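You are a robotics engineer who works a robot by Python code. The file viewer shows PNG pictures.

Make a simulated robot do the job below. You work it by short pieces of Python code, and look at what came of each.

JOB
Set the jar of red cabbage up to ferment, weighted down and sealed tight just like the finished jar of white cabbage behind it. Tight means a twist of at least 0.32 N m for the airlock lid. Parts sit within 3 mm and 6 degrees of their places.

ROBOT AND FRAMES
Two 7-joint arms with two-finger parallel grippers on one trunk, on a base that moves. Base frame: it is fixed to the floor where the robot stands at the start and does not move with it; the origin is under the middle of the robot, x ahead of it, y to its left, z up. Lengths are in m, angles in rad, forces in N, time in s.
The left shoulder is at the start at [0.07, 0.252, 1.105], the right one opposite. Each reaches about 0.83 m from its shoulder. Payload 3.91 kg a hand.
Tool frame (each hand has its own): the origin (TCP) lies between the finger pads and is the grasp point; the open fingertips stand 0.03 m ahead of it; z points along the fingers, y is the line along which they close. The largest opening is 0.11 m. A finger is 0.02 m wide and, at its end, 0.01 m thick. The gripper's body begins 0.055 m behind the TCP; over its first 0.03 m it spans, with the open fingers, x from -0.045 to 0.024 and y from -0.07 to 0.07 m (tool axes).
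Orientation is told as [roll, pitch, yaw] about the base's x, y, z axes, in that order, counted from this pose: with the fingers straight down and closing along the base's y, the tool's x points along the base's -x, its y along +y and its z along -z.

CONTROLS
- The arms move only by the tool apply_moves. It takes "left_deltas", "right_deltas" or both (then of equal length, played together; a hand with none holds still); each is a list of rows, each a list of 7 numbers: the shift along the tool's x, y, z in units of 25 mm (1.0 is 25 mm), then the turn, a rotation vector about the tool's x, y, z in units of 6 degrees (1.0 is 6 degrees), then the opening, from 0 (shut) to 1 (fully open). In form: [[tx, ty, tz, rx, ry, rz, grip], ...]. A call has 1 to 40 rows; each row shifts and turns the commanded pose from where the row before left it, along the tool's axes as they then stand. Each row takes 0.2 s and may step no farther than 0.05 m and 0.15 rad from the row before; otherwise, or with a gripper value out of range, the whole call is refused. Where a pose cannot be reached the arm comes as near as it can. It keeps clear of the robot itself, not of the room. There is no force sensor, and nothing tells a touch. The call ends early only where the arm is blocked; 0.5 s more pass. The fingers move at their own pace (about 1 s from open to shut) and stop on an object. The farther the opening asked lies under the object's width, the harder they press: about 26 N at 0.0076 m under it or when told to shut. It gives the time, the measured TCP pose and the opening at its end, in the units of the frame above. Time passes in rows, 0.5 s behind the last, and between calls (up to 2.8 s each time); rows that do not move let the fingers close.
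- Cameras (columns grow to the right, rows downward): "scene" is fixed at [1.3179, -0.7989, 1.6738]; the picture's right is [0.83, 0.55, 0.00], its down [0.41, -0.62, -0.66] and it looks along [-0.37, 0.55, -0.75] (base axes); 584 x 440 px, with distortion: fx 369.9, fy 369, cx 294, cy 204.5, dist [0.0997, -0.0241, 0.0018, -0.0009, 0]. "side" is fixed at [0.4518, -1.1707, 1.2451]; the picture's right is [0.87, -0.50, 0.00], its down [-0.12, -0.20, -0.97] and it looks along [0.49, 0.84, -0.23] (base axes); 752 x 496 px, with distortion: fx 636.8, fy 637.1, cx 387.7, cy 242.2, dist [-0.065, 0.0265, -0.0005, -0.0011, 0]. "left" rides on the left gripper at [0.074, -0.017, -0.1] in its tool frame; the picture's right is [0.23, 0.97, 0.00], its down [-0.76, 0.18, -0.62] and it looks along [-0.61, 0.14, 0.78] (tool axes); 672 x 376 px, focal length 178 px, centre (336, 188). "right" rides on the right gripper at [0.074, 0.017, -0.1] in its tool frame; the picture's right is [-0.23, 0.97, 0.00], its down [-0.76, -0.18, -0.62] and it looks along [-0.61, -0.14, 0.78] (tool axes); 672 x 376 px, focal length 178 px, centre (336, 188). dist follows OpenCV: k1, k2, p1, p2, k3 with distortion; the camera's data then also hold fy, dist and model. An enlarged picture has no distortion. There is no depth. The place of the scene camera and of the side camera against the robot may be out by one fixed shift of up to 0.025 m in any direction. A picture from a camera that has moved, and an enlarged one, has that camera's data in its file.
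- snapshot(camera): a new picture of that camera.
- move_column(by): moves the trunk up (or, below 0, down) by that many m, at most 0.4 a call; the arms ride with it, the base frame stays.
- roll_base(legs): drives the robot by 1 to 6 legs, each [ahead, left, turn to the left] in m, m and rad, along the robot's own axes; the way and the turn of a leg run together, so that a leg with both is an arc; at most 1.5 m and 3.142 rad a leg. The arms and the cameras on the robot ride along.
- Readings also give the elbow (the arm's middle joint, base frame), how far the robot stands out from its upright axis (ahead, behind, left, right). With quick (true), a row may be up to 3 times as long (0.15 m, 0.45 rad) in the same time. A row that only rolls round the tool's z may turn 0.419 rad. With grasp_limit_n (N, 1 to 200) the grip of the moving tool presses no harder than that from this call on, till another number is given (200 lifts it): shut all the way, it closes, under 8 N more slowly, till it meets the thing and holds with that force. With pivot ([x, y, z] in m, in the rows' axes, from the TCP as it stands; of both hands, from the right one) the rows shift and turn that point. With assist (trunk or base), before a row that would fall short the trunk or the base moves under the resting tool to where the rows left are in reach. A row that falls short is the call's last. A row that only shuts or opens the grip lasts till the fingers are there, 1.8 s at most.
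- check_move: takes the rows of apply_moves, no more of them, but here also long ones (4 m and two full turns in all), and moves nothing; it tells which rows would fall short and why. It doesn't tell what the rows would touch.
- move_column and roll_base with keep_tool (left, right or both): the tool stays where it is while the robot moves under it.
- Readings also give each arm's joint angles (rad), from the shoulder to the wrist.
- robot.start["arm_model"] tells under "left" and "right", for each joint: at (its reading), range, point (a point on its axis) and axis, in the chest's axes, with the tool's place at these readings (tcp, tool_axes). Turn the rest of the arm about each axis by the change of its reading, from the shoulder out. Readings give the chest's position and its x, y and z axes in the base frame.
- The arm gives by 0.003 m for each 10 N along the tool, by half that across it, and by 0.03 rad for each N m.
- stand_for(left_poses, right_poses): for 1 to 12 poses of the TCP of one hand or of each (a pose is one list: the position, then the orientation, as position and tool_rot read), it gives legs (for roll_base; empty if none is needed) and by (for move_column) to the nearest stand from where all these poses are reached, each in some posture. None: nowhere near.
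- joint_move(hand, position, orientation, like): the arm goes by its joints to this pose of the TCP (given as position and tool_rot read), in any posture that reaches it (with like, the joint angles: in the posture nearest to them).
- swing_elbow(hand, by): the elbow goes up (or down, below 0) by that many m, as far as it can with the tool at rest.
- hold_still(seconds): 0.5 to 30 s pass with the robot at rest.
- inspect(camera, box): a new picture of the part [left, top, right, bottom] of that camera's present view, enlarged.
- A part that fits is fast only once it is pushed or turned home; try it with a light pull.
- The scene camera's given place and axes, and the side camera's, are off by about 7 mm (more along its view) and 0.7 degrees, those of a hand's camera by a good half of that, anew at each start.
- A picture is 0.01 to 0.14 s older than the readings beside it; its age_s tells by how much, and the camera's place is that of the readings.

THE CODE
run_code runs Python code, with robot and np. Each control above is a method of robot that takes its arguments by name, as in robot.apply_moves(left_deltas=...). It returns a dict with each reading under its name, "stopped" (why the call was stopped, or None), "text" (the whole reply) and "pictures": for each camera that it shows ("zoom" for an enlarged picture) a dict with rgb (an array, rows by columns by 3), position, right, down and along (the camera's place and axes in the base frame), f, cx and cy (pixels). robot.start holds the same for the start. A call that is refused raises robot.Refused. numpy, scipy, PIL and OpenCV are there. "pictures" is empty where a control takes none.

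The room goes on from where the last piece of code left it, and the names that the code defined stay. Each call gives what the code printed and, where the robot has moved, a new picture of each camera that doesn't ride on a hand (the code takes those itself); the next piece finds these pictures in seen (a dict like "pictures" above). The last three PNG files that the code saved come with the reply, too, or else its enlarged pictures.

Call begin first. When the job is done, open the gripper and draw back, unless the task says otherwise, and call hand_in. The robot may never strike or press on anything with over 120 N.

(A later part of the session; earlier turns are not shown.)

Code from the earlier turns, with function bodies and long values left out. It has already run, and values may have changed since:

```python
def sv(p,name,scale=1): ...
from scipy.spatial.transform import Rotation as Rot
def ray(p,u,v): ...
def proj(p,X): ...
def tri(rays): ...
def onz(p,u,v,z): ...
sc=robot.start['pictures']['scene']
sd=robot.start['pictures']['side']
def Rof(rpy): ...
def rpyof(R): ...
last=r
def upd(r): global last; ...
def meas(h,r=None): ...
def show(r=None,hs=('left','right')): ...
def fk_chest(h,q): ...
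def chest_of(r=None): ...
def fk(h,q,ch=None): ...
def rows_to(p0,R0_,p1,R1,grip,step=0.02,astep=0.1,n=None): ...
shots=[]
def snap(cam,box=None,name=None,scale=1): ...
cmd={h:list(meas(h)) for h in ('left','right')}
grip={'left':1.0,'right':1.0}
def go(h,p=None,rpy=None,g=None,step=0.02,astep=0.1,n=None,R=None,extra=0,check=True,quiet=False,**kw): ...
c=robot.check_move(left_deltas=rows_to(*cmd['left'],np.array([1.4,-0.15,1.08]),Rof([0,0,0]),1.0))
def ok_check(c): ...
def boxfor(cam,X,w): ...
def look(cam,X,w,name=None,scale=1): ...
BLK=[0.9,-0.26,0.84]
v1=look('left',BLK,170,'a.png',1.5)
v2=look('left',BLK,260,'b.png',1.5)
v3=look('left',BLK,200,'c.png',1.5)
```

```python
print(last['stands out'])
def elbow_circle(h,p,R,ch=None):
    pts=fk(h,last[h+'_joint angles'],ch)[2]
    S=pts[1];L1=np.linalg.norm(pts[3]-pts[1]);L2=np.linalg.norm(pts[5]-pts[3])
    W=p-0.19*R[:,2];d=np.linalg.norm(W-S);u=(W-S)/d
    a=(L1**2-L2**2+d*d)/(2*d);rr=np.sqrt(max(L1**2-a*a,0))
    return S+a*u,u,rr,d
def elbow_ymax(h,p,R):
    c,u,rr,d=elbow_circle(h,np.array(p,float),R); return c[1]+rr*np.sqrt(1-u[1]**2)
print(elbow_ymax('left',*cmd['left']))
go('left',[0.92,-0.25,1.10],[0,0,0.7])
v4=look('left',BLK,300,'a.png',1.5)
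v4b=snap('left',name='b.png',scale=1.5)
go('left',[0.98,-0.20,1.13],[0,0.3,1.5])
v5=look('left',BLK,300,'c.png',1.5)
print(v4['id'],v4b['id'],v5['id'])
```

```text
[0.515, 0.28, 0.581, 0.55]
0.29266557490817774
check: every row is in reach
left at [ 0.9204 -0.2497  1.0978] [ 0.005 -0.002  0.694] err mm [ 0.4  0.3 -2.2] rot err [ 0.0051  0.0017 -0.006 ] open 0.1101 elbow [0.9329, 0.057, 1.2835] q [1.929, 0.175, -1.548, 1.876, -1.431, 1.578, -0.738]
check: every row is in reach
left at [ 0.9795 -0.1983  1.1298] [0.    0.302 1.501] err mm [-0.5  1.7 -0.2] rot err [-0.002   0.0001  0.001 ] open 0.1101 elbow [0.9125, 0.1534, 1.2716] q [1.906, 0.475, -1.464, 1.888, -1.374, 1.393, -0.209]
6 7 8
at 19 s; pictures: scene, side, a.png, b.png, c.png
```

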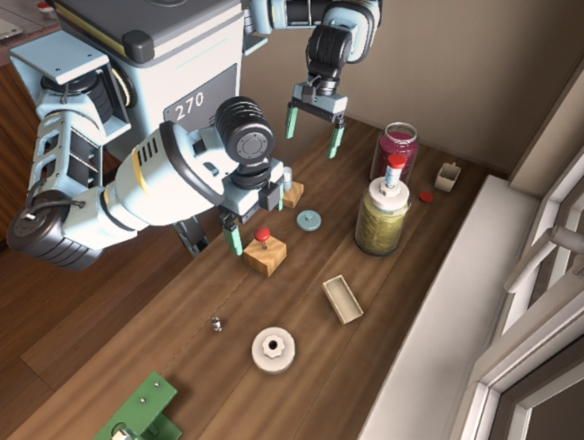

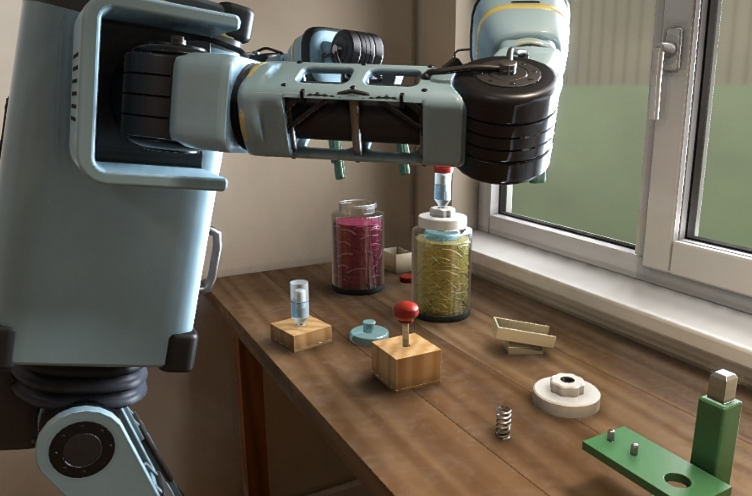

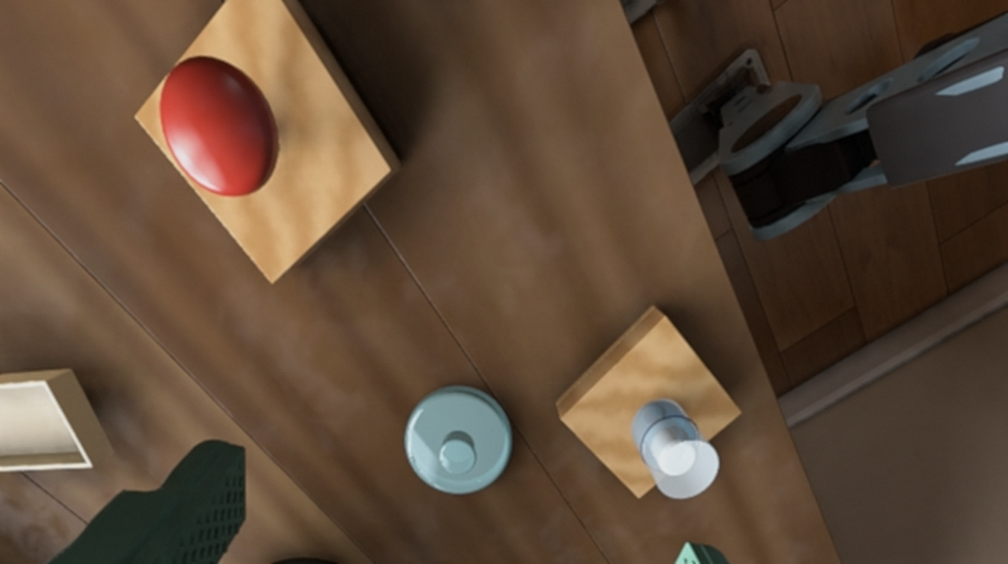

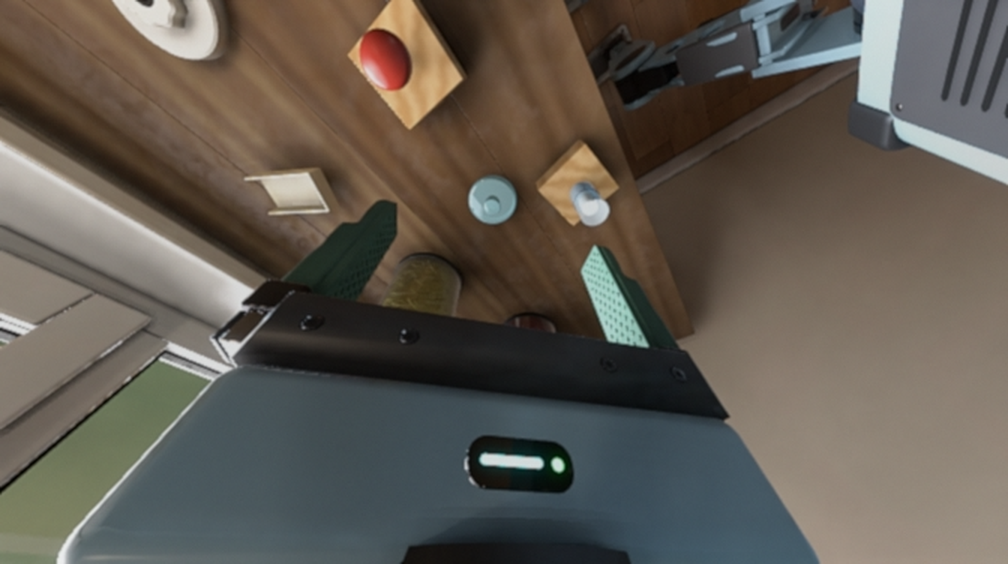

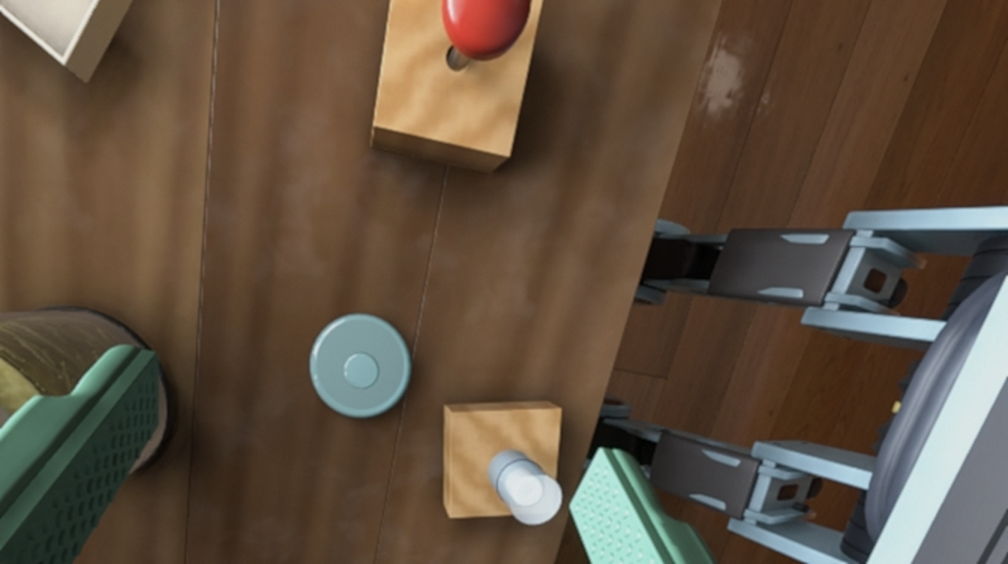

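```python
s1=snap('side',[262,270,452,396],'a.png',1.5)
go('right',[0.93,-0.55,1.12],[0,0,0.6])
w1=look('right',BLK,260,'b.png',1.5)
c1=snap('scene',[235,165,335,280],'c.png',1.5)
print(s1['id'],w1['id'],c1['id'])
```

```text
check: every row is in reach
right at [ 0.9296 -0.5512  1.1198] [-0.002  0.002  0.603] err mm [-0.4 -1.2 -0.2] rot err [-0.0028  0.0005  0.003 ] open 0.11 elbow [0.7367, -0.7797, 1.2305] q [1.682, 1.232, -1.183, 2.197, -1.442, 1.817, -2.775]
9 10 11
at 20 s; pictures: scene, side, a.png, b.png, c.png
```

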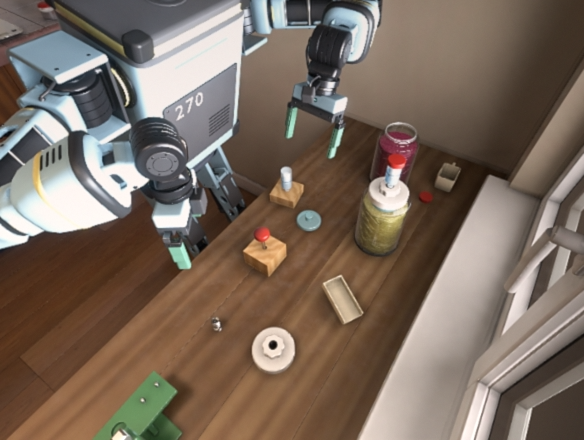

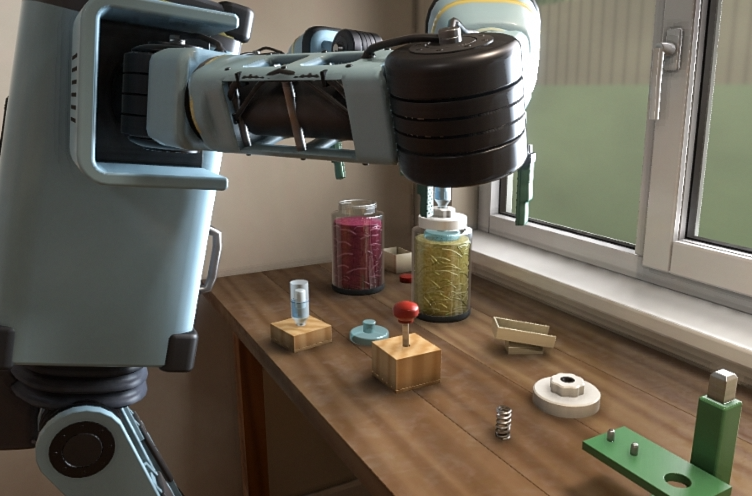

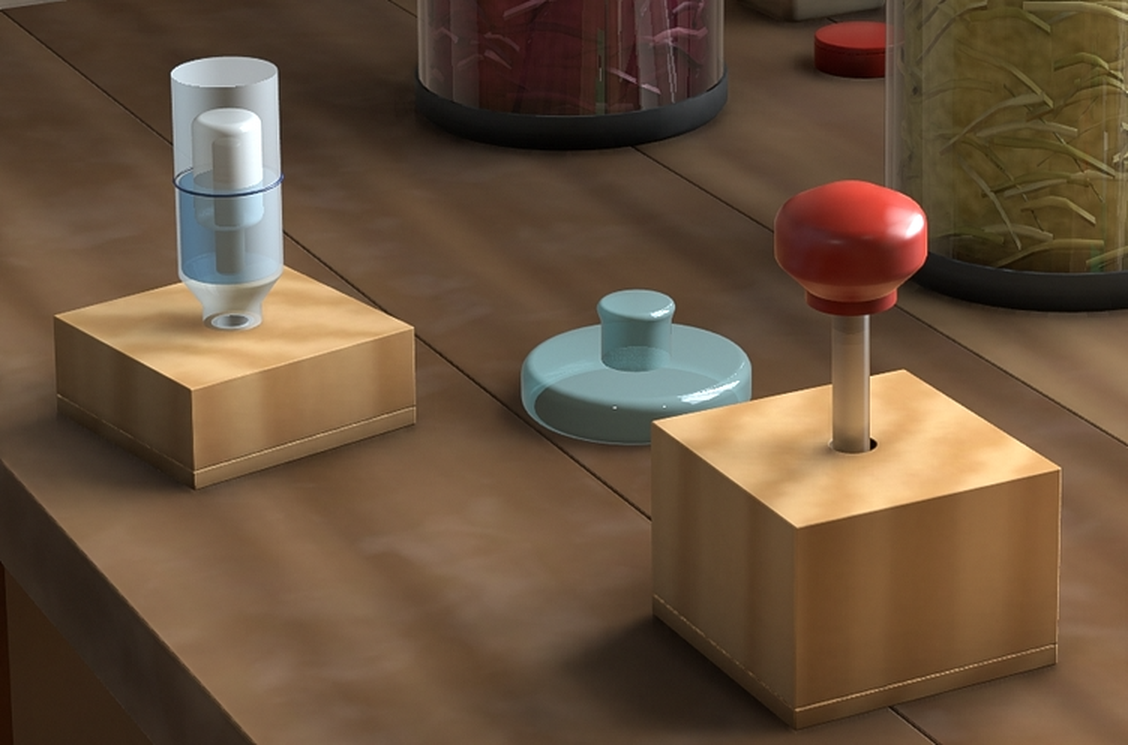

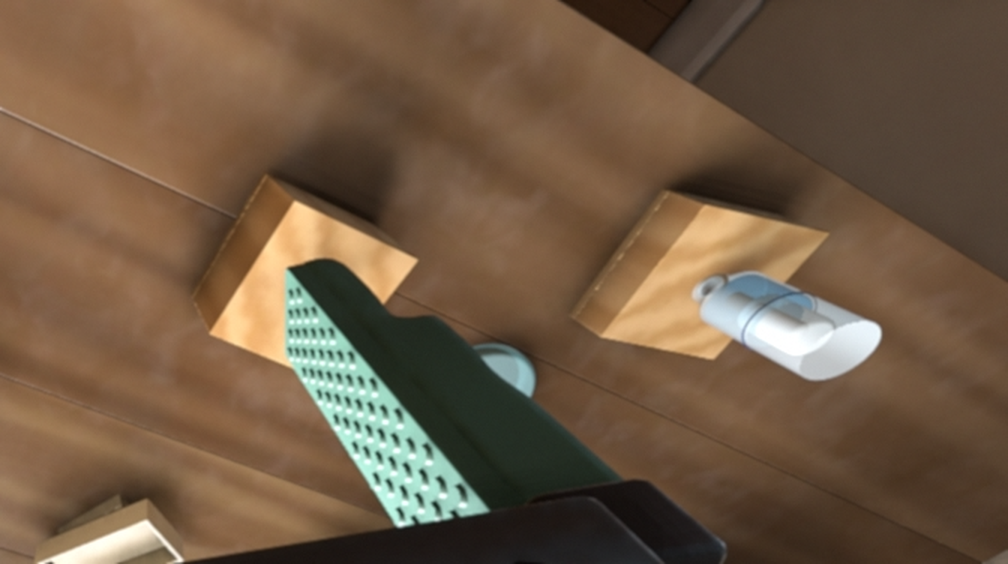

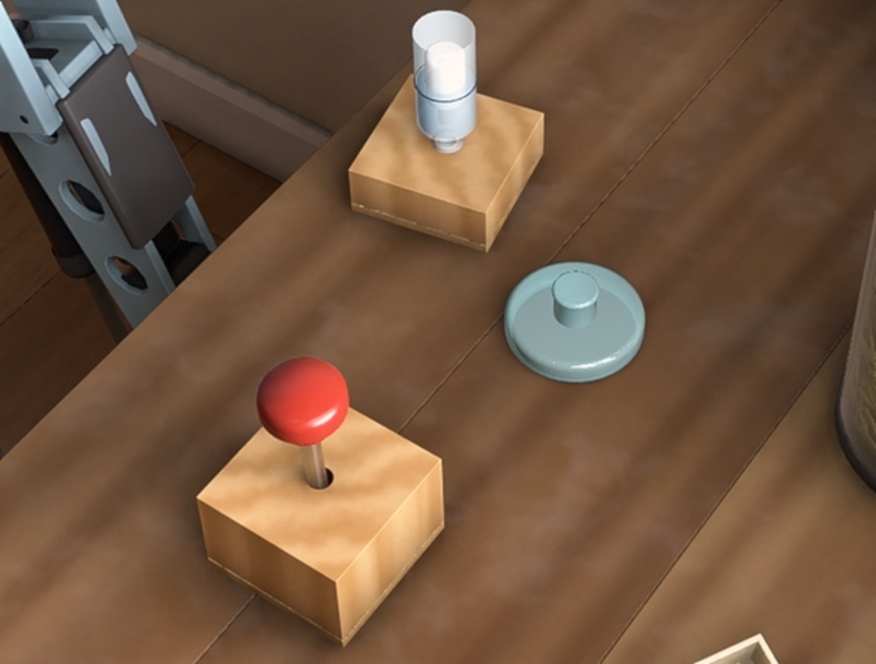

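```python
print(elbow_ymax('left',[1.02,-0.03,1.17],Rof([0,0,0.7])))
go('left',[1.02,-0.03,1.17],[0,0,0.7])
v6=look('left',[1.15,0.09,0.9],220,'a.png',1.5)
go('right',[0.92,-0.40,1.10],[0,0,-0.2])
w2=look('right',BLK,260,'b.png',1.5)
go('right',[0.98,-0.42,1.10],[0,0,-1.3])
w3=look('right',[0.95,-0.45,0.83],300,'c.png',1.5)
print(v6['id'],w2['id'],w3['id'])
```

```text
0.22958558772933407
check: every row is in reach
left at [ 1.0209 -0.0311  1.1709] [0.005 0.006 0.698] err mm [ 0.9 -1.1  0.9] rot err [-0.      0.0078 -0.002 ] open 0.1101 elbow [0.8699, 0.2299, 1.2886] q [1.995, 0.728, -1.436, 1.822, -1.358, 1.787, -1.312]
check: every row is in reach
right at [ 0.9195 -0.3992  1.0999] [ 0.001  0.003 -0.201] err mm [-0.5  0.8 -0.1] rot err [ 0.0016  0.0027 -0.001 ] open 0.11 elbow [0.8491, -0.6946, 1.2275] q [1.719, 0.803, -1.295, 2.244, -1.475, 1.775, -1.501]
check: every row is in reach
right at [ 0.9797 -0.4207  1.1012] [ 0.003  0.    -1.299] err mm [-0.3 -0.7  1.2] rot err [ 0.0008 -0.0029  0.001 ] open 0.11 elbow [0.8525, -0.6932, 1.2277] q [1.754, 0.805, -1.33, 2.046, -1.513, 1.766, -0.606]
12 13 14
at 27 s; pictures: scene, side, a.png, b.png, c.png
```

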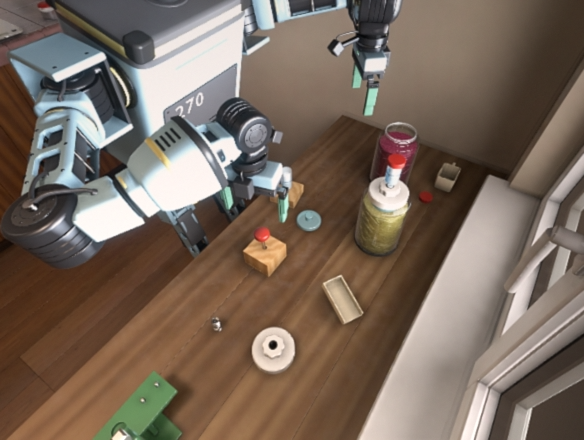

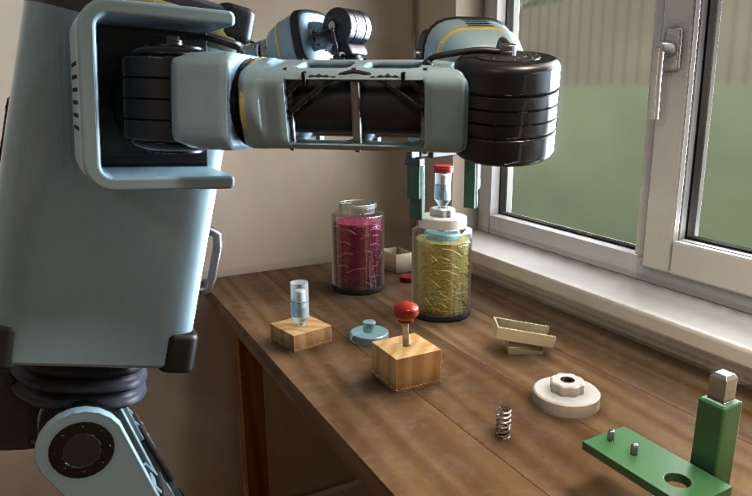

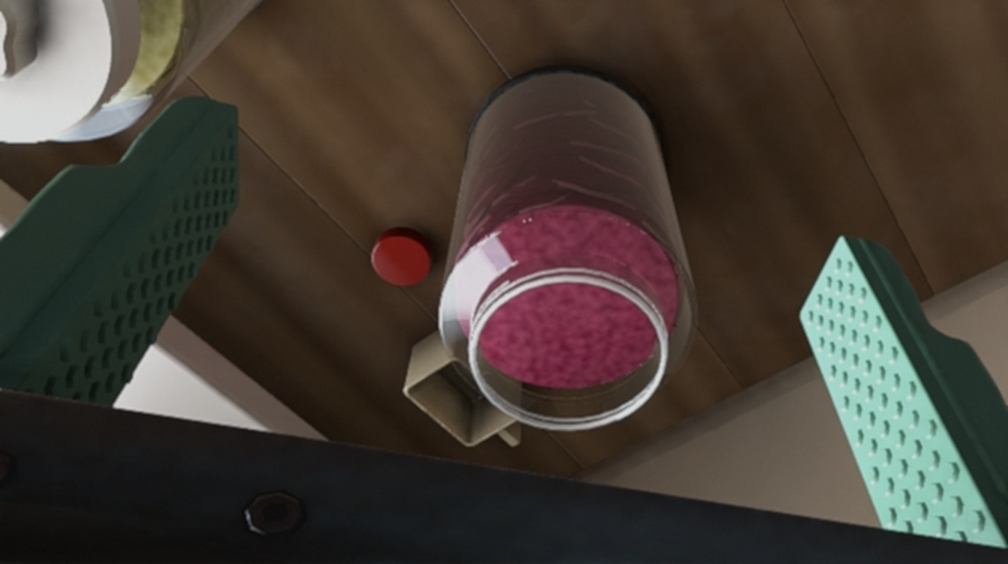

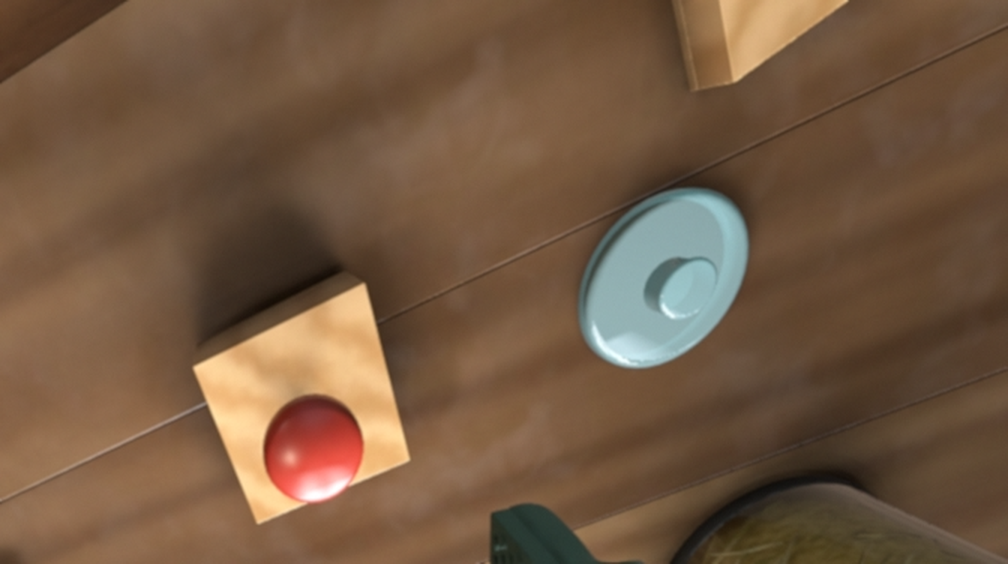

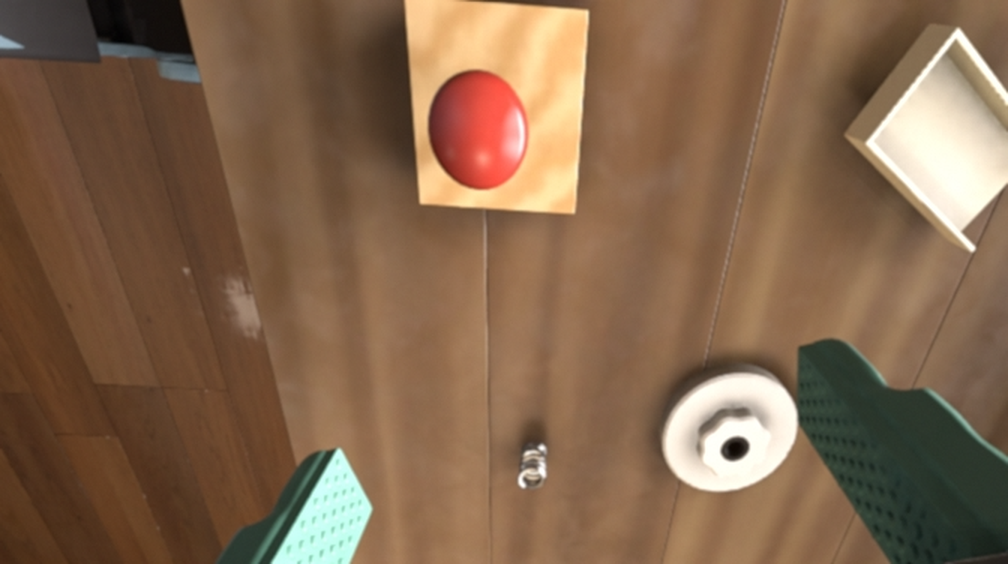

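```python
s2=snap('side',[310,185,435,300],'a.png',1.5)
c2=snap('scene',[365,110,470,215],'b.png',1.5)
print(elbow_ymax('left',[1.09,0.03,1.16],Rof([0,0,0.0])))
go('left',[1.09,0.03,1.16],[0,0,0.0])
v7=look('left',[1.15,0.09,0.92],260,'c.png',1.5)
print(s2['id'],c2['id'],v7['id'])
```

```text
0.23237655228822965
check: every row is in reach
left at [1.0897 0.0292 1.16  ] [ 0.002 -0.002  0.   ] err mm [-0.3 -0.8  0. ] rot err [ 0.002 -0.002  0.   ] open 0.1101 elbow [0.8709, 0.2307, 1.2784] q [1.939, 0.737, -1.438, 1.552, -1.473, 1.798, -2.306]
15 16 17
at 30 s; pictures: scene, side, a.png, b.png, c.png
```

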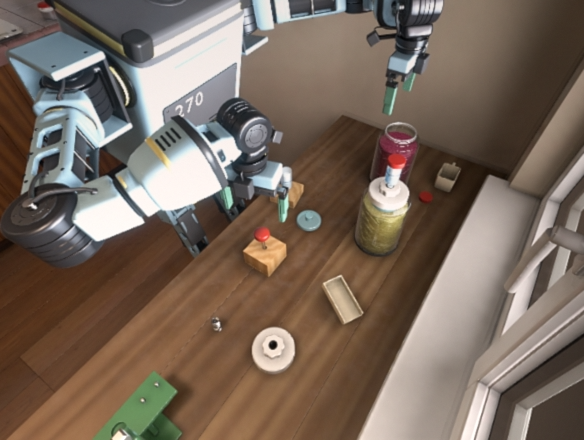

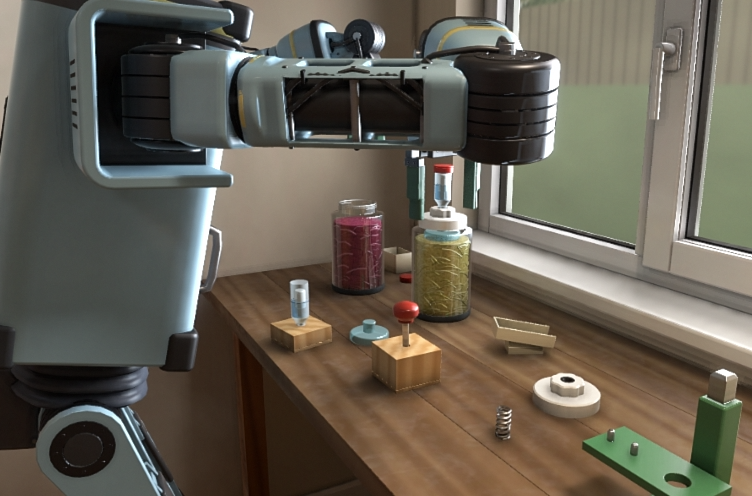

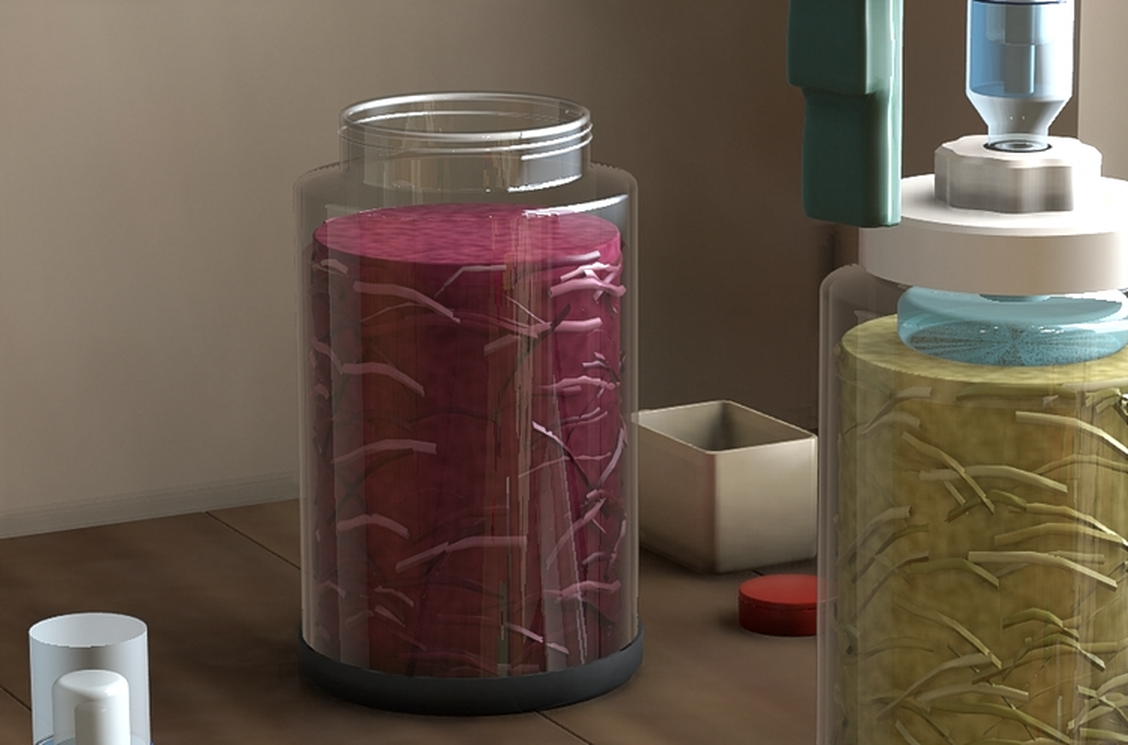

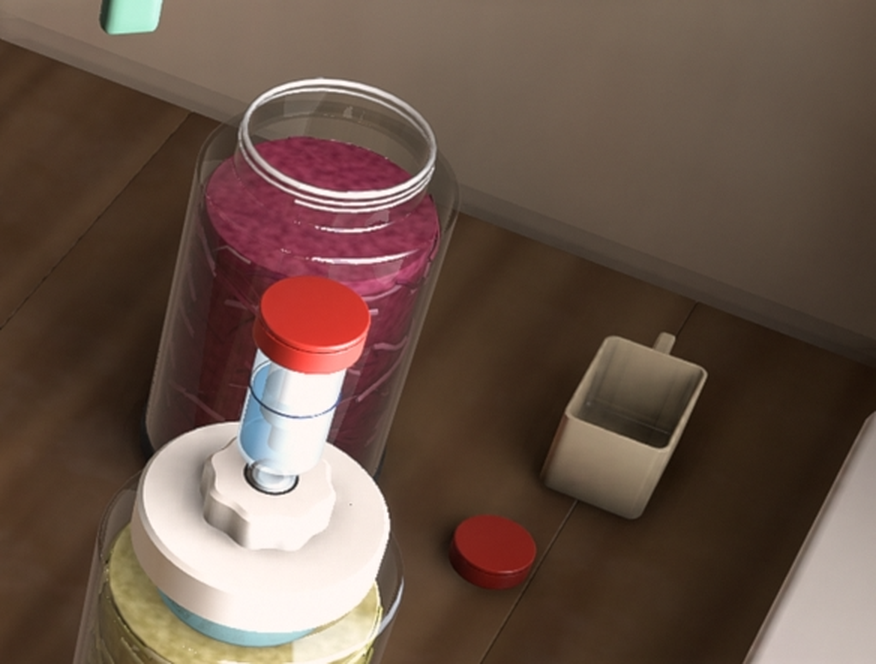

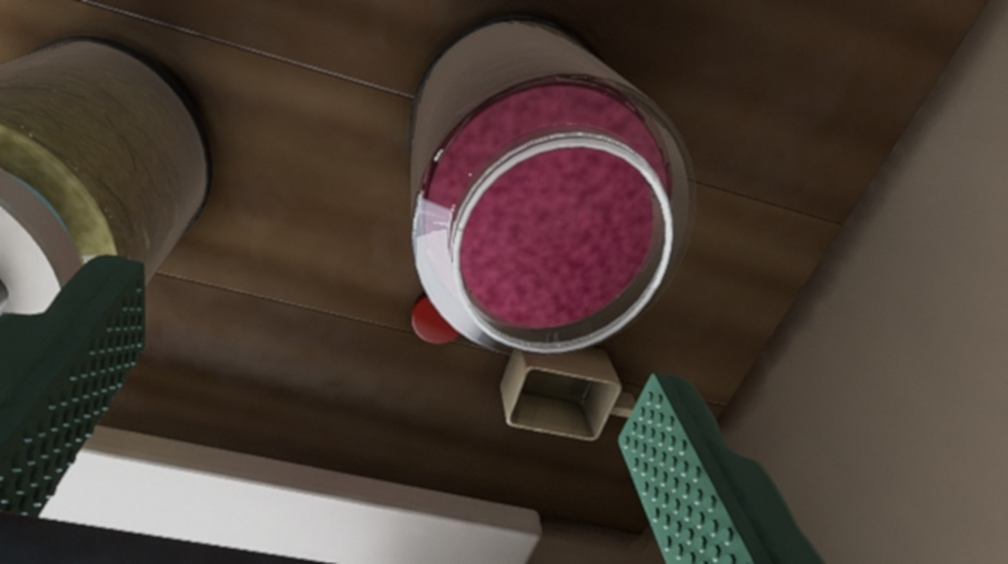

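```python
s3=snap('side',[480,305,630,425],'a.png',1.5)
c3=snap('scene',[240,268,372,380],'b.png',1.5)
go('right',[1.06,-0.54,1.0],[0,0,-0.3])
w4=look('right',[1.12,-0.5,0.83],300,'c.png',1.5)
print(s3['id'],c3['id'],w4['id'])
```

```text
check: every row is in reach
right at [ 1.0586 -0.5404  1.0025] [-0.002 -0.002 -0.302] err mm [-1.4 -0.4  2.5] rot err [-0.0025 -0.0013 -0.002 ] open 0.11 elbow [0.8145, -0.7283, 1.1943] q [1.578, 0.946, -1.403, 1.712, -1.702, 1.578, -2.091]
18 19 20
at 32 s; pictures: scene, side, a.png, b.png, c.png
```

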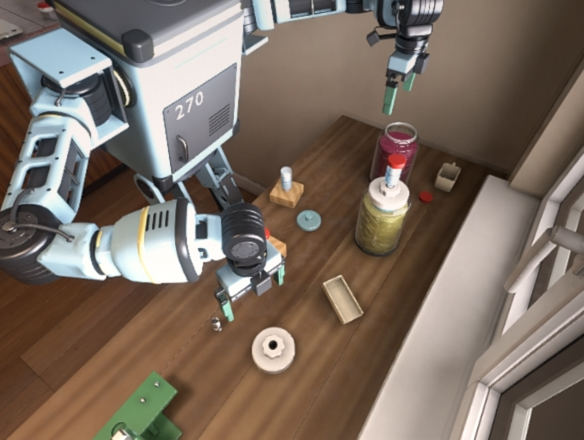

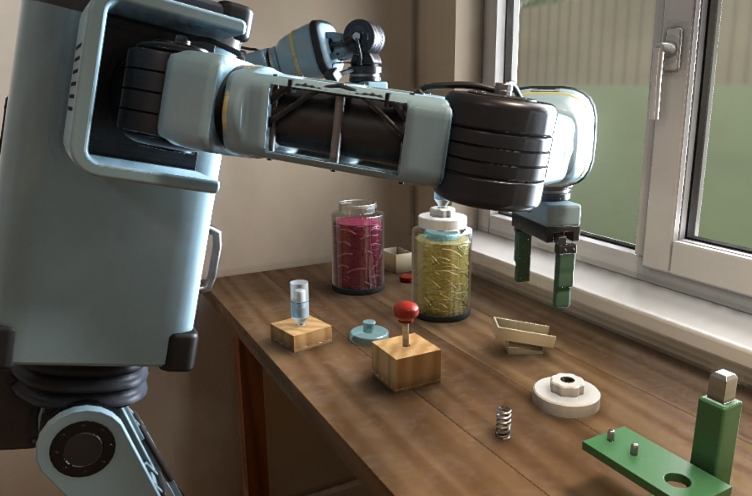

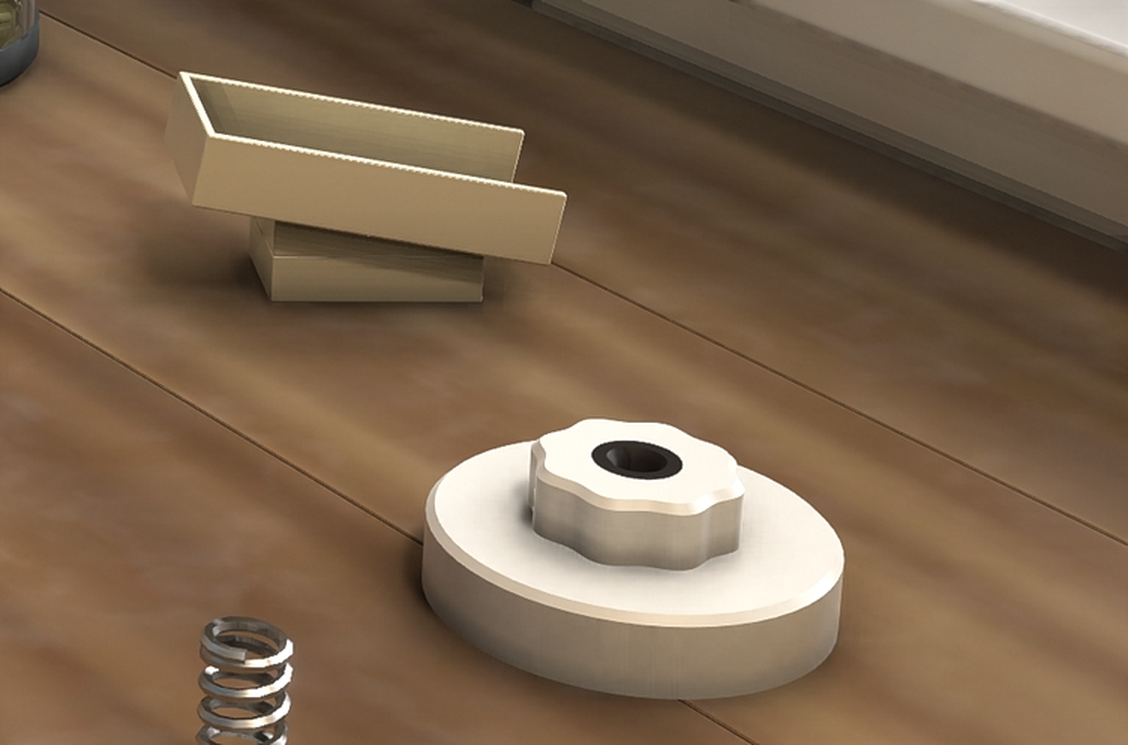

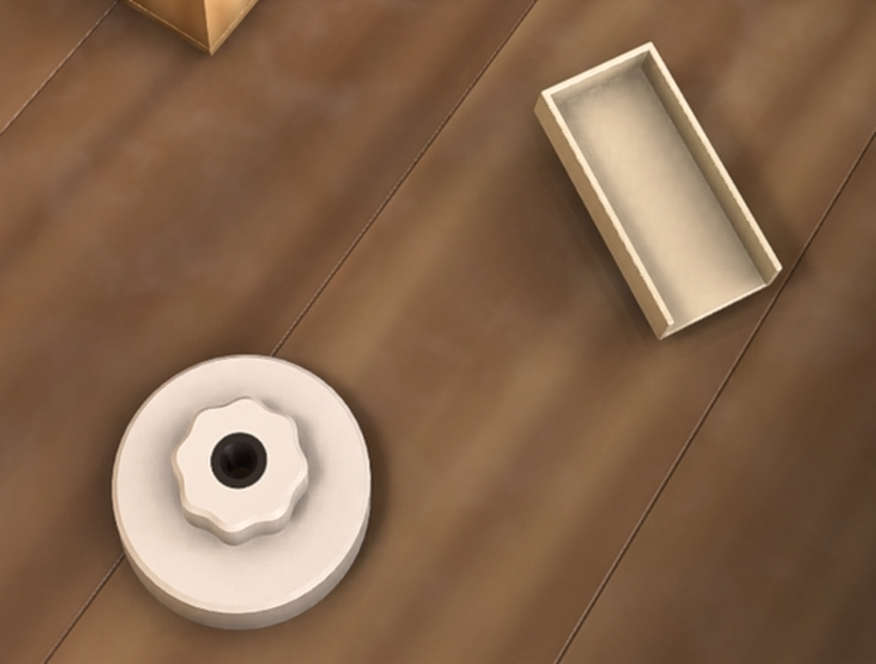

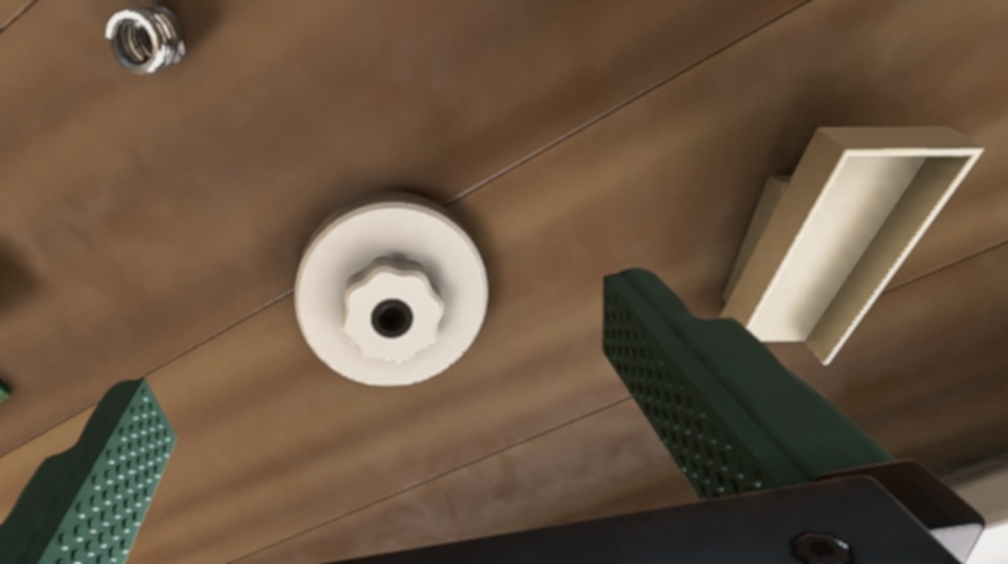

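```python
from scipy.optimize import least_squares
OBS={3:dict(A1=(689,141),A2=(878,153),A3=(852,358),A4=(681,349),B1=(131,217),B2=(329,268),B3=(321,456),W=(615,481)),
4:dict(A1=(681,148),A2=(862,163),A3=(820,353),A4=(665,344),B1=(142,216),B2=(336,269),B3=(335,438),W=(600,459)),
5:dict(A1=(531,56),A3=(816,127),A4=(678,223),B1=(247,409),B2=(377,359),W=(724,363)),
6:dict(A1=(663,315),A2=(741,412),A3=(639,497),A4=(560,416),B2=(394,171),B3=(272,283),B4=(135,117),W=(457,456),C1=(91,467),C2=(46,381)),
8:dict(A1=(561,408),A4=(451,411),A3=(449,518),B2=(510,157),B3=(372,126),W=(361,371)),
9:dict(A1=(191,389),A2=(55,315),A3=(284,266),A4=(414,326),A1b=(194,489),A4b=(415,424),B1=(797,528),B2=(652,421),B3=(905,369),B4=(1060,468),B1b=(795,728),B4b=(1056,663),W=(636,303)),
10:dict(A1=(704,205),A2=(829,233),A3=(714,359),A4=(601,337),A1b=(667,190),A4b=(571,316),B1=(295,200),B2=(417,259),B4=(211,333),B1b=(268,174)),
11:dict(A1=(349,171),A3=(544,113),A4=(486,212),A4b=(485,251),A1b=(352,209),B1=(197,497),B4=(336,582),B3=(441,460),B4b=(343,645),B1b=(209,561),W=(575,289)),
12:dict(K=(401,260)),15:dict(K=(784,589)),16:dict(K=(495,544.5)),
13:dict(B1=(193,368),B2=(365,283),B3=(410,460),B4=(257,523),W=(688,288),A4=(735,81),A4b=(692,92)),
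14:dict(H=(735.5,448),C1=(866,143),C2=(958,28),C4=(973,250),B1=(419,204),B4=(576,213),B3=(588,10)),
18:dict(H=(637,459.5),C1=(209,137),C2=(179,72),C3=(523,131),C4=(567,194)),
19:dict(H=(238.5,460.5),C1=(542,93),C2=(652,43),C3=(781,268),C4=(669,324)),
20:dict(H=(391.5,318),C1=(844,150),C2=(984,149),C3=(828,365))}
OBS[6].pop('C1');OBS[6].pop('C2');OBS[6]['C2']=(91,467);OBS[6]['C1']=(46,381)
def unsc(uv,s=1.5): return (np.array(uv,float)+0.5)/s-0.5
RIM={12:[(569,281),(474,355),(664,345),(575,424)],17:[(580,141),(667,220),(552,346),(456,255)],16:[(322,82),(433,148),(352,195),(243,125)],15:[(466,94),(466,134),(344,114),(587,114)]}
CAMS=['left','right','scene','side']
CAL={c:np.zeros(6) for c in CAMS}
def corr(p,cal=None,extra=None,cam=None):
    cal=(cal or CAL)[cam or p['cam']]
    Rc=np.stack([p['right'],p['down'],p['along']],1)
    U,_,Vt=np.linalg.svd(Rc);Rc=U@Vt
    pos=np.array(p['position'])+Rc@cal[:3]; Rc=Rc@Rot.from_rotvec(cal[3:]).as_matrix()
    if extra is not None: pos=pos+extra[:3]; Rc=Rot.from_rotvec(extra[3:]).as_matrix()@Rc
    q=dict(p); q.update(position=pos,right=Rc[:,0],down=Rc[:,1],along=Rc[:,2]); return q
def circ(c,r,n=200):
    a=np.linspace(0,2*np.pi,n,endpoint=False); return np.array(c)+r*np.stack([np.cos(a),np.sin(a),0*a],1)
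def dcurve(uv,P):
    a=P;b=np.roll(P,-1,0);d=b-a;t=np.clip(((uv-a)*d).sum(1)/(d*d).sum(1),0,1);e=uv-(a+t[:,None]*d);n=np.linalg.norm(e,axis=1);i=n.argmin()
    return n[i]*np.sign(d[i,0]*e[i,1]-d[i,1]*e[i,0])
def bundle():
    names=sorted({k for o in OBS.values() for k in o}); 
    X0=[tri([ray(shots[i],*unsc(o[k])) for i,o in OBS.items() if k in o])[0] for k in names]
    hv=sorted({i for i in list(OBS)+list(RIM) if shots[i]['cam'] in('left','right')})
    def unpack(x):
        cal={c:x[6*j:6*j+6] for j,c in enumerate(CAMS)}; n=24
        X=dict(zip(names,x[n:n+3*len(names)].reshape(-1,3))); n+=3*len(names)
        ex=dict(zip(hv,x[n:n+6*len(hv)].reshape(-1,6))); return cal,X,ex,x[-4:]
    def res(x,verbose=False):
        cal,X,ex,rim=unpack(x);out=[]
        for i,o in OBS.items():
            q=corr(shots[i],cal,ex.get(i)); e=proj(q,[X[k] for k in o])-unsc(list(o.values())); out+=list(e.ravel()/0.8)
            if verbose: print(i,shots[i]['cam'],{k:tuple(np.round(v,1)) for k,v in zip(o,e) if np.abs(v).max()>1.2},round(float(np.sqrt((e**2).mean())),2))
        for i,o in RIM.items():
            P=proj(corr(shots[i],cal,ex.get(i)),circ(rim[:3],rim[3])); e=[dcurve(unsc(uv),P) for uv in o]; out+=list(np.array(e)/1.2)
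            if verbose: print('rim',i,np.round(e,1))
        for c in CAMS:
            s=(0.004,0.007) if c in('left','right') else (0.02,0.012)
            out+=list(cal[c][:3]/s[0])+list(cal[c][3:]/s[1])
        for i in hv: out+=list(ex[i][:3]/0.001)+list(ex[i][3:]/0.002)
        for a in 'AB':
            for k in '234': out.append((X[a+'1'][2]-X[a+k][2])/0.0003)
        for k in ('A4b','B1b','B4b'): out.append((X[k][2]-X['A1b'][2])/0.0004)
        for k in ('A1','A4','B1','B4'): out+=list((X[k][:2]-X[k+'b'][:2])/0.0004)
        return np.array(out)
    x0=np.concatenate([np.zeros(24),np.ravel(X0),np.zeros(6*len(hv)),[1.095,0.089,1.005,0.042]])
    s=least_squares(res,x0,loss='soft_l1',x_scale=0.001); res(s.x,True)
    return unpack(s.x)
cal,LM,EX,rim=bundle()
for c in CAMS: print(c,cal[c]); CAL[c]=cal[c]
for k,v in LM.items(): print(k,v)
print('rim',rim); print({i:np.round(e*1000,1).tolist() for i,e in EX.items()})
```

```text
3 left {} 0.45
4 left {} 0.3
5 left {} 0.28
6 left {'A4': (np.float64(0.3), np.float64(1.3)), 'B2': (np.float64(-2.0), np.float64(-0.7))} 0.66
8 left {} 0.49
9 side {'A3': (np.float64(-8.2), np.float64(-4.0))} 1.84
10 right {'A1b': (np.float64(-2.3), np.float64(-0.8)), 'B2': (np.float64(1.4), np.float64(0.4)), 'B1b': (np.float64(-1.6), np.float64(-0.8))} 0.86
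11 scene {} 0.44
12 left {} 0.53
15 side {'K': (np.float64(2.2), np.float64(0.3))} 1.55
16 scene {} 0.7
13 right {} 0.52
14 right {'B4': (np.float64(-1.5), np.float64(-0.1))} 0.59
18 side {} 0.39
19 scene {} 0.42
20 right {} 0.24
rim 12 [-2.2 -0.4  0.2 -1. ]
rim 17 [-0.1 -0.1 -0.5 -0.3]
rim 16 [-0.2  0.4 -0.1  2. ]
rim 15 [-0.  -0.2  0.1  1.7]
left [ 0.0029 -0.0007 -0.0019 -0.0043  0.0078  0.0006]
right [ 0.0004  0.0014  0.0033  0.0038 -0.0093  0.0034]
scene [ 0.0066  0.0093  0.0118 -0.0001  0.0024  0.0059]
side [-0.0018  0.0046  0.0133  0.0009  0.0009 -0.0027]
A1 [ 0.8324 -0.187   0.8285]
A1b [ 0.8322 -0.1868  0.7975]
A2 [ 0.8187 -0.1084  0.8285]
A3 [ 0.8968 -0.0945  0.8284]
A4 [ 0.9105 -0.1729  0.8287]
A4b [ 0.9105 -0.1728  0.7974]
B1 [ 0.9076 -0.4068  0.8525]
B1b [ 0.9075 -0.4065  0.7976]
B2 [ 0.9092 -0.327   0.8526]
B3 [ 0.989  -0.3291  0.8526]
B4 [ 0.9869 -0.4085  0.8526]
B4b [ 0.9868 -0.4084  0.7975]
C1 [ 1.1292 -0.3732  0.8499]
C2 [ 1.155  -0.329   0.8506]
C3 [ 1.2419 -0.38    0.833 ]
C4 [ 1.2162 -0.4237  0.8334]
H [ 1.1086 -0.5561  0.8332]
K [1.2304 0.0853 0.8102]
W [ 0.9771 -0.1925  0.8304]
rim [1.1029 0.0949 0.9973 0.0415]
{3: [0.4, -0.5, -0.1, -1.2, -0.8, -0.1], 4: [0.1, 0.0, 0.5, -0.4, -0.3, 0.1], 5: [-0.3, 0.1, -0.2, 0.3, 0.7, -0.3], 6: [-0.6, -0.1, -0.1, 0.1, 1.5, 0.1], 8: [-0.3, -0.3, -0.2, -0.4, 0.3, -0.1], 10: [-0.1, -0.1, 0.4, -0.5, 0.3, -0.0], 12: [-0.0, 0.2, 0.1, 1.4, -0.0, 0.7], 13: [0.5, 0.1, -0.1, 0.2, -0.7, -0.7], 14: [-0.4, 0.6, 0.1, 0.7, -0.2, 0.1], 17: [0.3, -0.1, 0.2, -0.0, -0.4, -0.1], 20: [0.5, -0.1, -0.4, -0.6, 0.1, 0.0]}
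at 32 s; pictures: none, as the robot has not moved
```

```python
OBS[9].pop('A3'); OBS.pop(15)
cal,LM,EX,rim=bundle()
for c in CAMS: print(c,cal[c]); CAL[c]=cal[c]
for k in ('A1','A1b','H','K','W'): print(k,LM[k])
print('rim',rim)
def cs(p): return corr(p,CAL,EX.get(p.get('id')))
def rz(p,uv,xy,s=1.5):
    o,d=ray(cs(p),*unsc(uv,s)); dh=d[:2]; t=((np.array(xy[:2])-o[:2])@dh)/(dh@dh); X=o+t*d
    n=np.array([dh[1],-dh[0]])/np.linalg.norm(dh)
    return np.round([(X[:2]-np.array(xy[:2]))@n*1000,X[2]*1000],1)
def zfront(p,uv,xy,r,s=1.5,sign=-1):
    o,d=ray(cs(p),*unsc(uv,s)); dh=d[:2]; e=o[:2]-np.array(xy[:2]); a=dh@dh;b=2*e@dh;c=e@e-r*r
    t=(-b+sign*np.sqrt(b*b-4*a*c))/(2*a); return round(float((o+t*d)[2]*1000),1)
AL=(LM['A1']+LM['A2']+LM['A3']+LM['A4'])/4; print('airlock stand centre',AL)
print('weight',[rz(s1,u,LM['W']) for u in [(597,305),(675,305),(602,345),(671,345),(521,375),(751,375),(522,400)]])
print('airlock',[rz(s1,u,AL) for u in [(171,72),(278,72),(179,270),(284,270),(204,318),(261,318)]])
print('lid',[rz(s3,u,LM['H']) for u in [(426,510),(844,565),(422,575),(840,625),(531,447),(744,485),(591,459),(683,460),(607,459),(668,460)]])
print('lid front z',[zfront(s3,u,LM['H'],0.048) for u in [(655,627),(655,699)]],[zfront(s3,u,LM['H'],0.0235) for u in [(690,514),(690,569)]])
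print('jar',[rz(s2,u,rim) for u in [(293,200),(638,200),(301,620),(639,620),(298,660),(643,660),(340,115),(591,115),(342,155),(589,155),(314,235),(621,235)]])
print('cap',[rz(s2,u,LM['K']) for u in [(739,590),(739,620)]],[rz(c2,u,LM['K']) for u in [(454,543),(537,547)]])
print('wall',onz(cs(v7),*unsc((840,224)),0.7975),onz(cs(v7),*unsc((724,405)),0.7975),onz(cs(c2),*unsc((190,112)),0.7975))
print('cup',[onz(cs(v7),*unsc(u),0.85) for u in [(506,421),(595,439),(620,386),(525,368)]],[onz(cs(c2),*unsc(u),0.85) for u in [(566,412),(667,451),(706,370),(608,337)]])
s4=snap('side',[400,155,490,262],'a.png',1.5)
```

```text
3 left {} 0.42
4 left {} 0.29
5 left {} 0.29
6 left {'A4': (np.float64(0.2), np.float64(1.3)), 'B2': (np.float64(-2.2), np.float64(-0.7)), 'C2': (np.float64(1.3), np.float64(-0.2))} 0.7
8 left {} 0.48
9 side {} 0.39
10 right {'A1b': (np.float64(-2.4), np.float64(-0.7)), 'B2': (np.float64(1.4), np.float64(0.4)), 'B1b': (np.float64(-1.7), np.float64(-0.9))} 0.87
11 scene {} 0.44
12 left {} 0.2
16 scene {} 0.13
13 right {} 0.5
14 right {'B4': (np.float64(-1.5), np.float64(-0.1))} 0.58
18 side {} 0.39
19 scene {} 0.38
20 right {} 0.28
rim 12 [-2.   0.  -0.1 -1.3]
rim 17 [-0.1 -0.1 -0.5 -0.3]
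rim 16 [-0.5  0.6 -0.   1.5]
rim 15 [-0.1 -0.4  0.6  0.8]
left [ 0.0033 -0.0005 -0.0022 -0.0037  0.0072 -0.0001]
right [ 0.0002  0.0014  0.0032  0.0039 -0.0088  0.0031]
scene [ 0.0083  0.0081  0.011  -0.0012  0.0009  0.0073]
side [-0.0007  0.0039  0.0134  0.0001 -0.0001 -0.0022]
A1 [ 0.8322 -0.187   0.8286]
A1b [ 0.8321 -0.1868  0.7975]
H [ 1.1086 -0.5562  0.8332]
K [1.2312 0.0841 0.8099]
W [ 0.977  -0.1924  0.8303]
rim [1.1031 0.095  0.997  0.0416]
airlock stand centre [ 0.8644 -0.1406  0.8286]
weight [array([-12., 830.]), array([ 12.2, 829.7]), array([-10.6, 816.8]), array([ 10.9, 816.6]), array([-35.8, 807.5]), array([ 35.9, 806.8]), array([-35.6, 799.2])]
airlock [array([-16.3, 909.2]), array([ 15.7, 907.9]), array([-16., 846.]), array([ 15.9, 844.5]), array([ -8.9, 830.1]), array([  8.5, 829.2])]
lid [array([-47.9, 814.4]), array([ 48.1, 814.6]), array([-47.9, 797.3]), array([ 48.3, 799.3]), array([-24.5, 833.4]), array([ 24.4, 830.6]), array([-10.5, 832. ]), array([ 10.3, 834.7]), array([ -6.9, 832.5]), array([  7. , 834.2])]
lid front z [814.9, 797.0] [830.5, 816.4]
jar [array([-60. , 967.5]), array([ 59.7, 966.6]), array([-59.9, 815.9]), array([ 60.2, 814.4]), array([-61.3, 801.1]), array([ 61.6, 799.5]), array([-43.3, 997. ]), array([ 43.4, 996.4]), array([-42.8, 983. ]), array([ 42.7, 982.4]), array([-52.9, 955. ]), array([ 53.8, 954.2])]
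cap [array([-19.6, 809.6]), array([-19.5, 798. ])] [array([-18.2, 802.5]), array([ 18.6, 817.7])]
wall [1.1071 0.3334 0.7975] [1.2588 0.3304 0.7975] [0.9533 0.3365 0.7975]
cup [array([1.2801, 0.1457, 0.85  ]), array([1.2807, 0.2157, 0.85  ]), array([1.2332, 0.2149, 0.85  ]), array([1.2345, 0.1448, 0.85  ])] [array([1.2335, 0.1475, 0.85  ]), array([1.2836, 0.1477, 0.85  ]), array([1.282, 0.215, 0.85 ]), array([1.2329, 0.2123, 0.85  ])]
at 32 s; pictures: a.png
```

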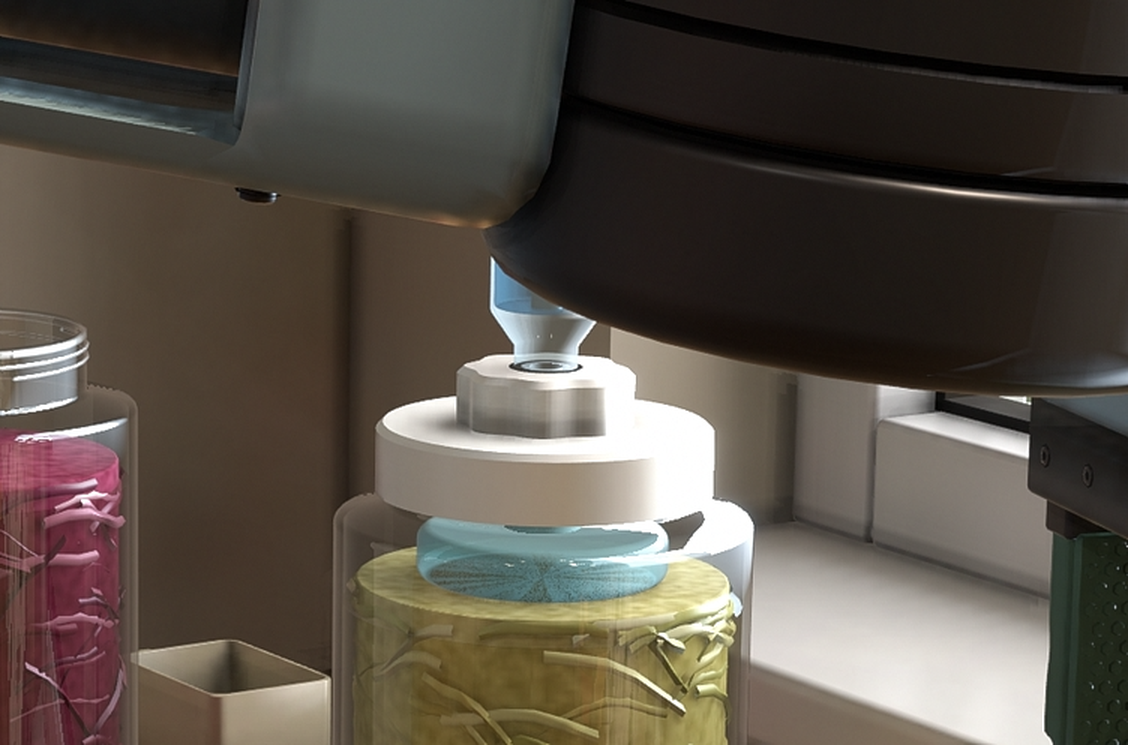

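```python
sc['cam']='scene'; sd['cam']='side'
csc=corr(sc); csd=corr(sd)
def ony(p,u,v,y):
    o,d=ray(p,u,v); return o+d*(y-o[1])/d[1]
print('knee',ony(csc,153,185,-0.14),'toe',onz(csc,176,237,0.0),onz(csc,205,210,0))
print('baseboard',onz(cs(c1),*unsc((275,182)),0),onz(cs(v4),*unsc((1000,270)),0))
go('left',[0.98,-0.10,1.16],[0,0,0.0])
go('right',[0.90,-0.62,1.08],[0,0,-0.8])
go('right',[0.66,-0.72,1.0],[0,0,-1.3])
show()
```

```text
knee [ 0.1133 -0.14    0.4289] toe [ 0.1001 -0.1255  0.    ] [0.0985 0.1072 0.    ]
baseboard [ 0.2873  0.3605 -0.    ] [0.2383 0.3781 0.    ]
check: every row is in reach
left at [ 0.9808 -0.0985  1.1613] [ 0.002 -0.004  0.   ] err mm [0.8 1.5 1.3] rot err [ 0.002 -0.004  0.   ] open 0.1101 elbow [0.8952, 0.1892, 1.2904] q [1.972, 0.592, -1.415, 1.929, -1.353, 1.754, -1.77]
check: every row is in reach
right at [ 0.8986 -0.6205  1.0811] [ 0.003 -0.002 -0.797] err mm [-1.4 -0.5  1.1] rot err [ 0.0007 -0.0035  0.003 ] open 0.11 elbow [0.6492, -0.805, 1.2374] q [1.651, 1.503, -1.29, 2.248, -1.501, 1.676, -1.602]
check: right hand would fall short: row 11 (row 11: joint 4 at its end (1 is at the shoulder); short by 0.02 m and 0.035 rad; another posture of the arm reaches the last pose; with assist the robot looks for a place from which the rows are in reach)
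Traceback (most recent call last):
  File "code19", line 10, in <module>
    go('right',[0.66,-0.72,1.0],[0,0,-1.3])
    ~~^^^^^^^^^^^^^^^^^^^^^^^^^^^^^^^^^^^^^
  File "code10", line 15, in go
    if not ok_check(c): raise RuntimeError('check failed: '+c['text'])
                        ^^^^^^^^^^^^^^^^^^^^^^^^^^^^^^^^^^^^^^^^^^^^^^
RuntimeError: check failed: right hand would fall short: row 11 (row 11: joint 4 at its end (1 is at the shoulder); short by 0.02 m and 0.035 rad; another posture of the arm reaches the last pose; with assist the robot looks for a place from which the rows are in reach)
at 37 s; pictures: scene, side
```

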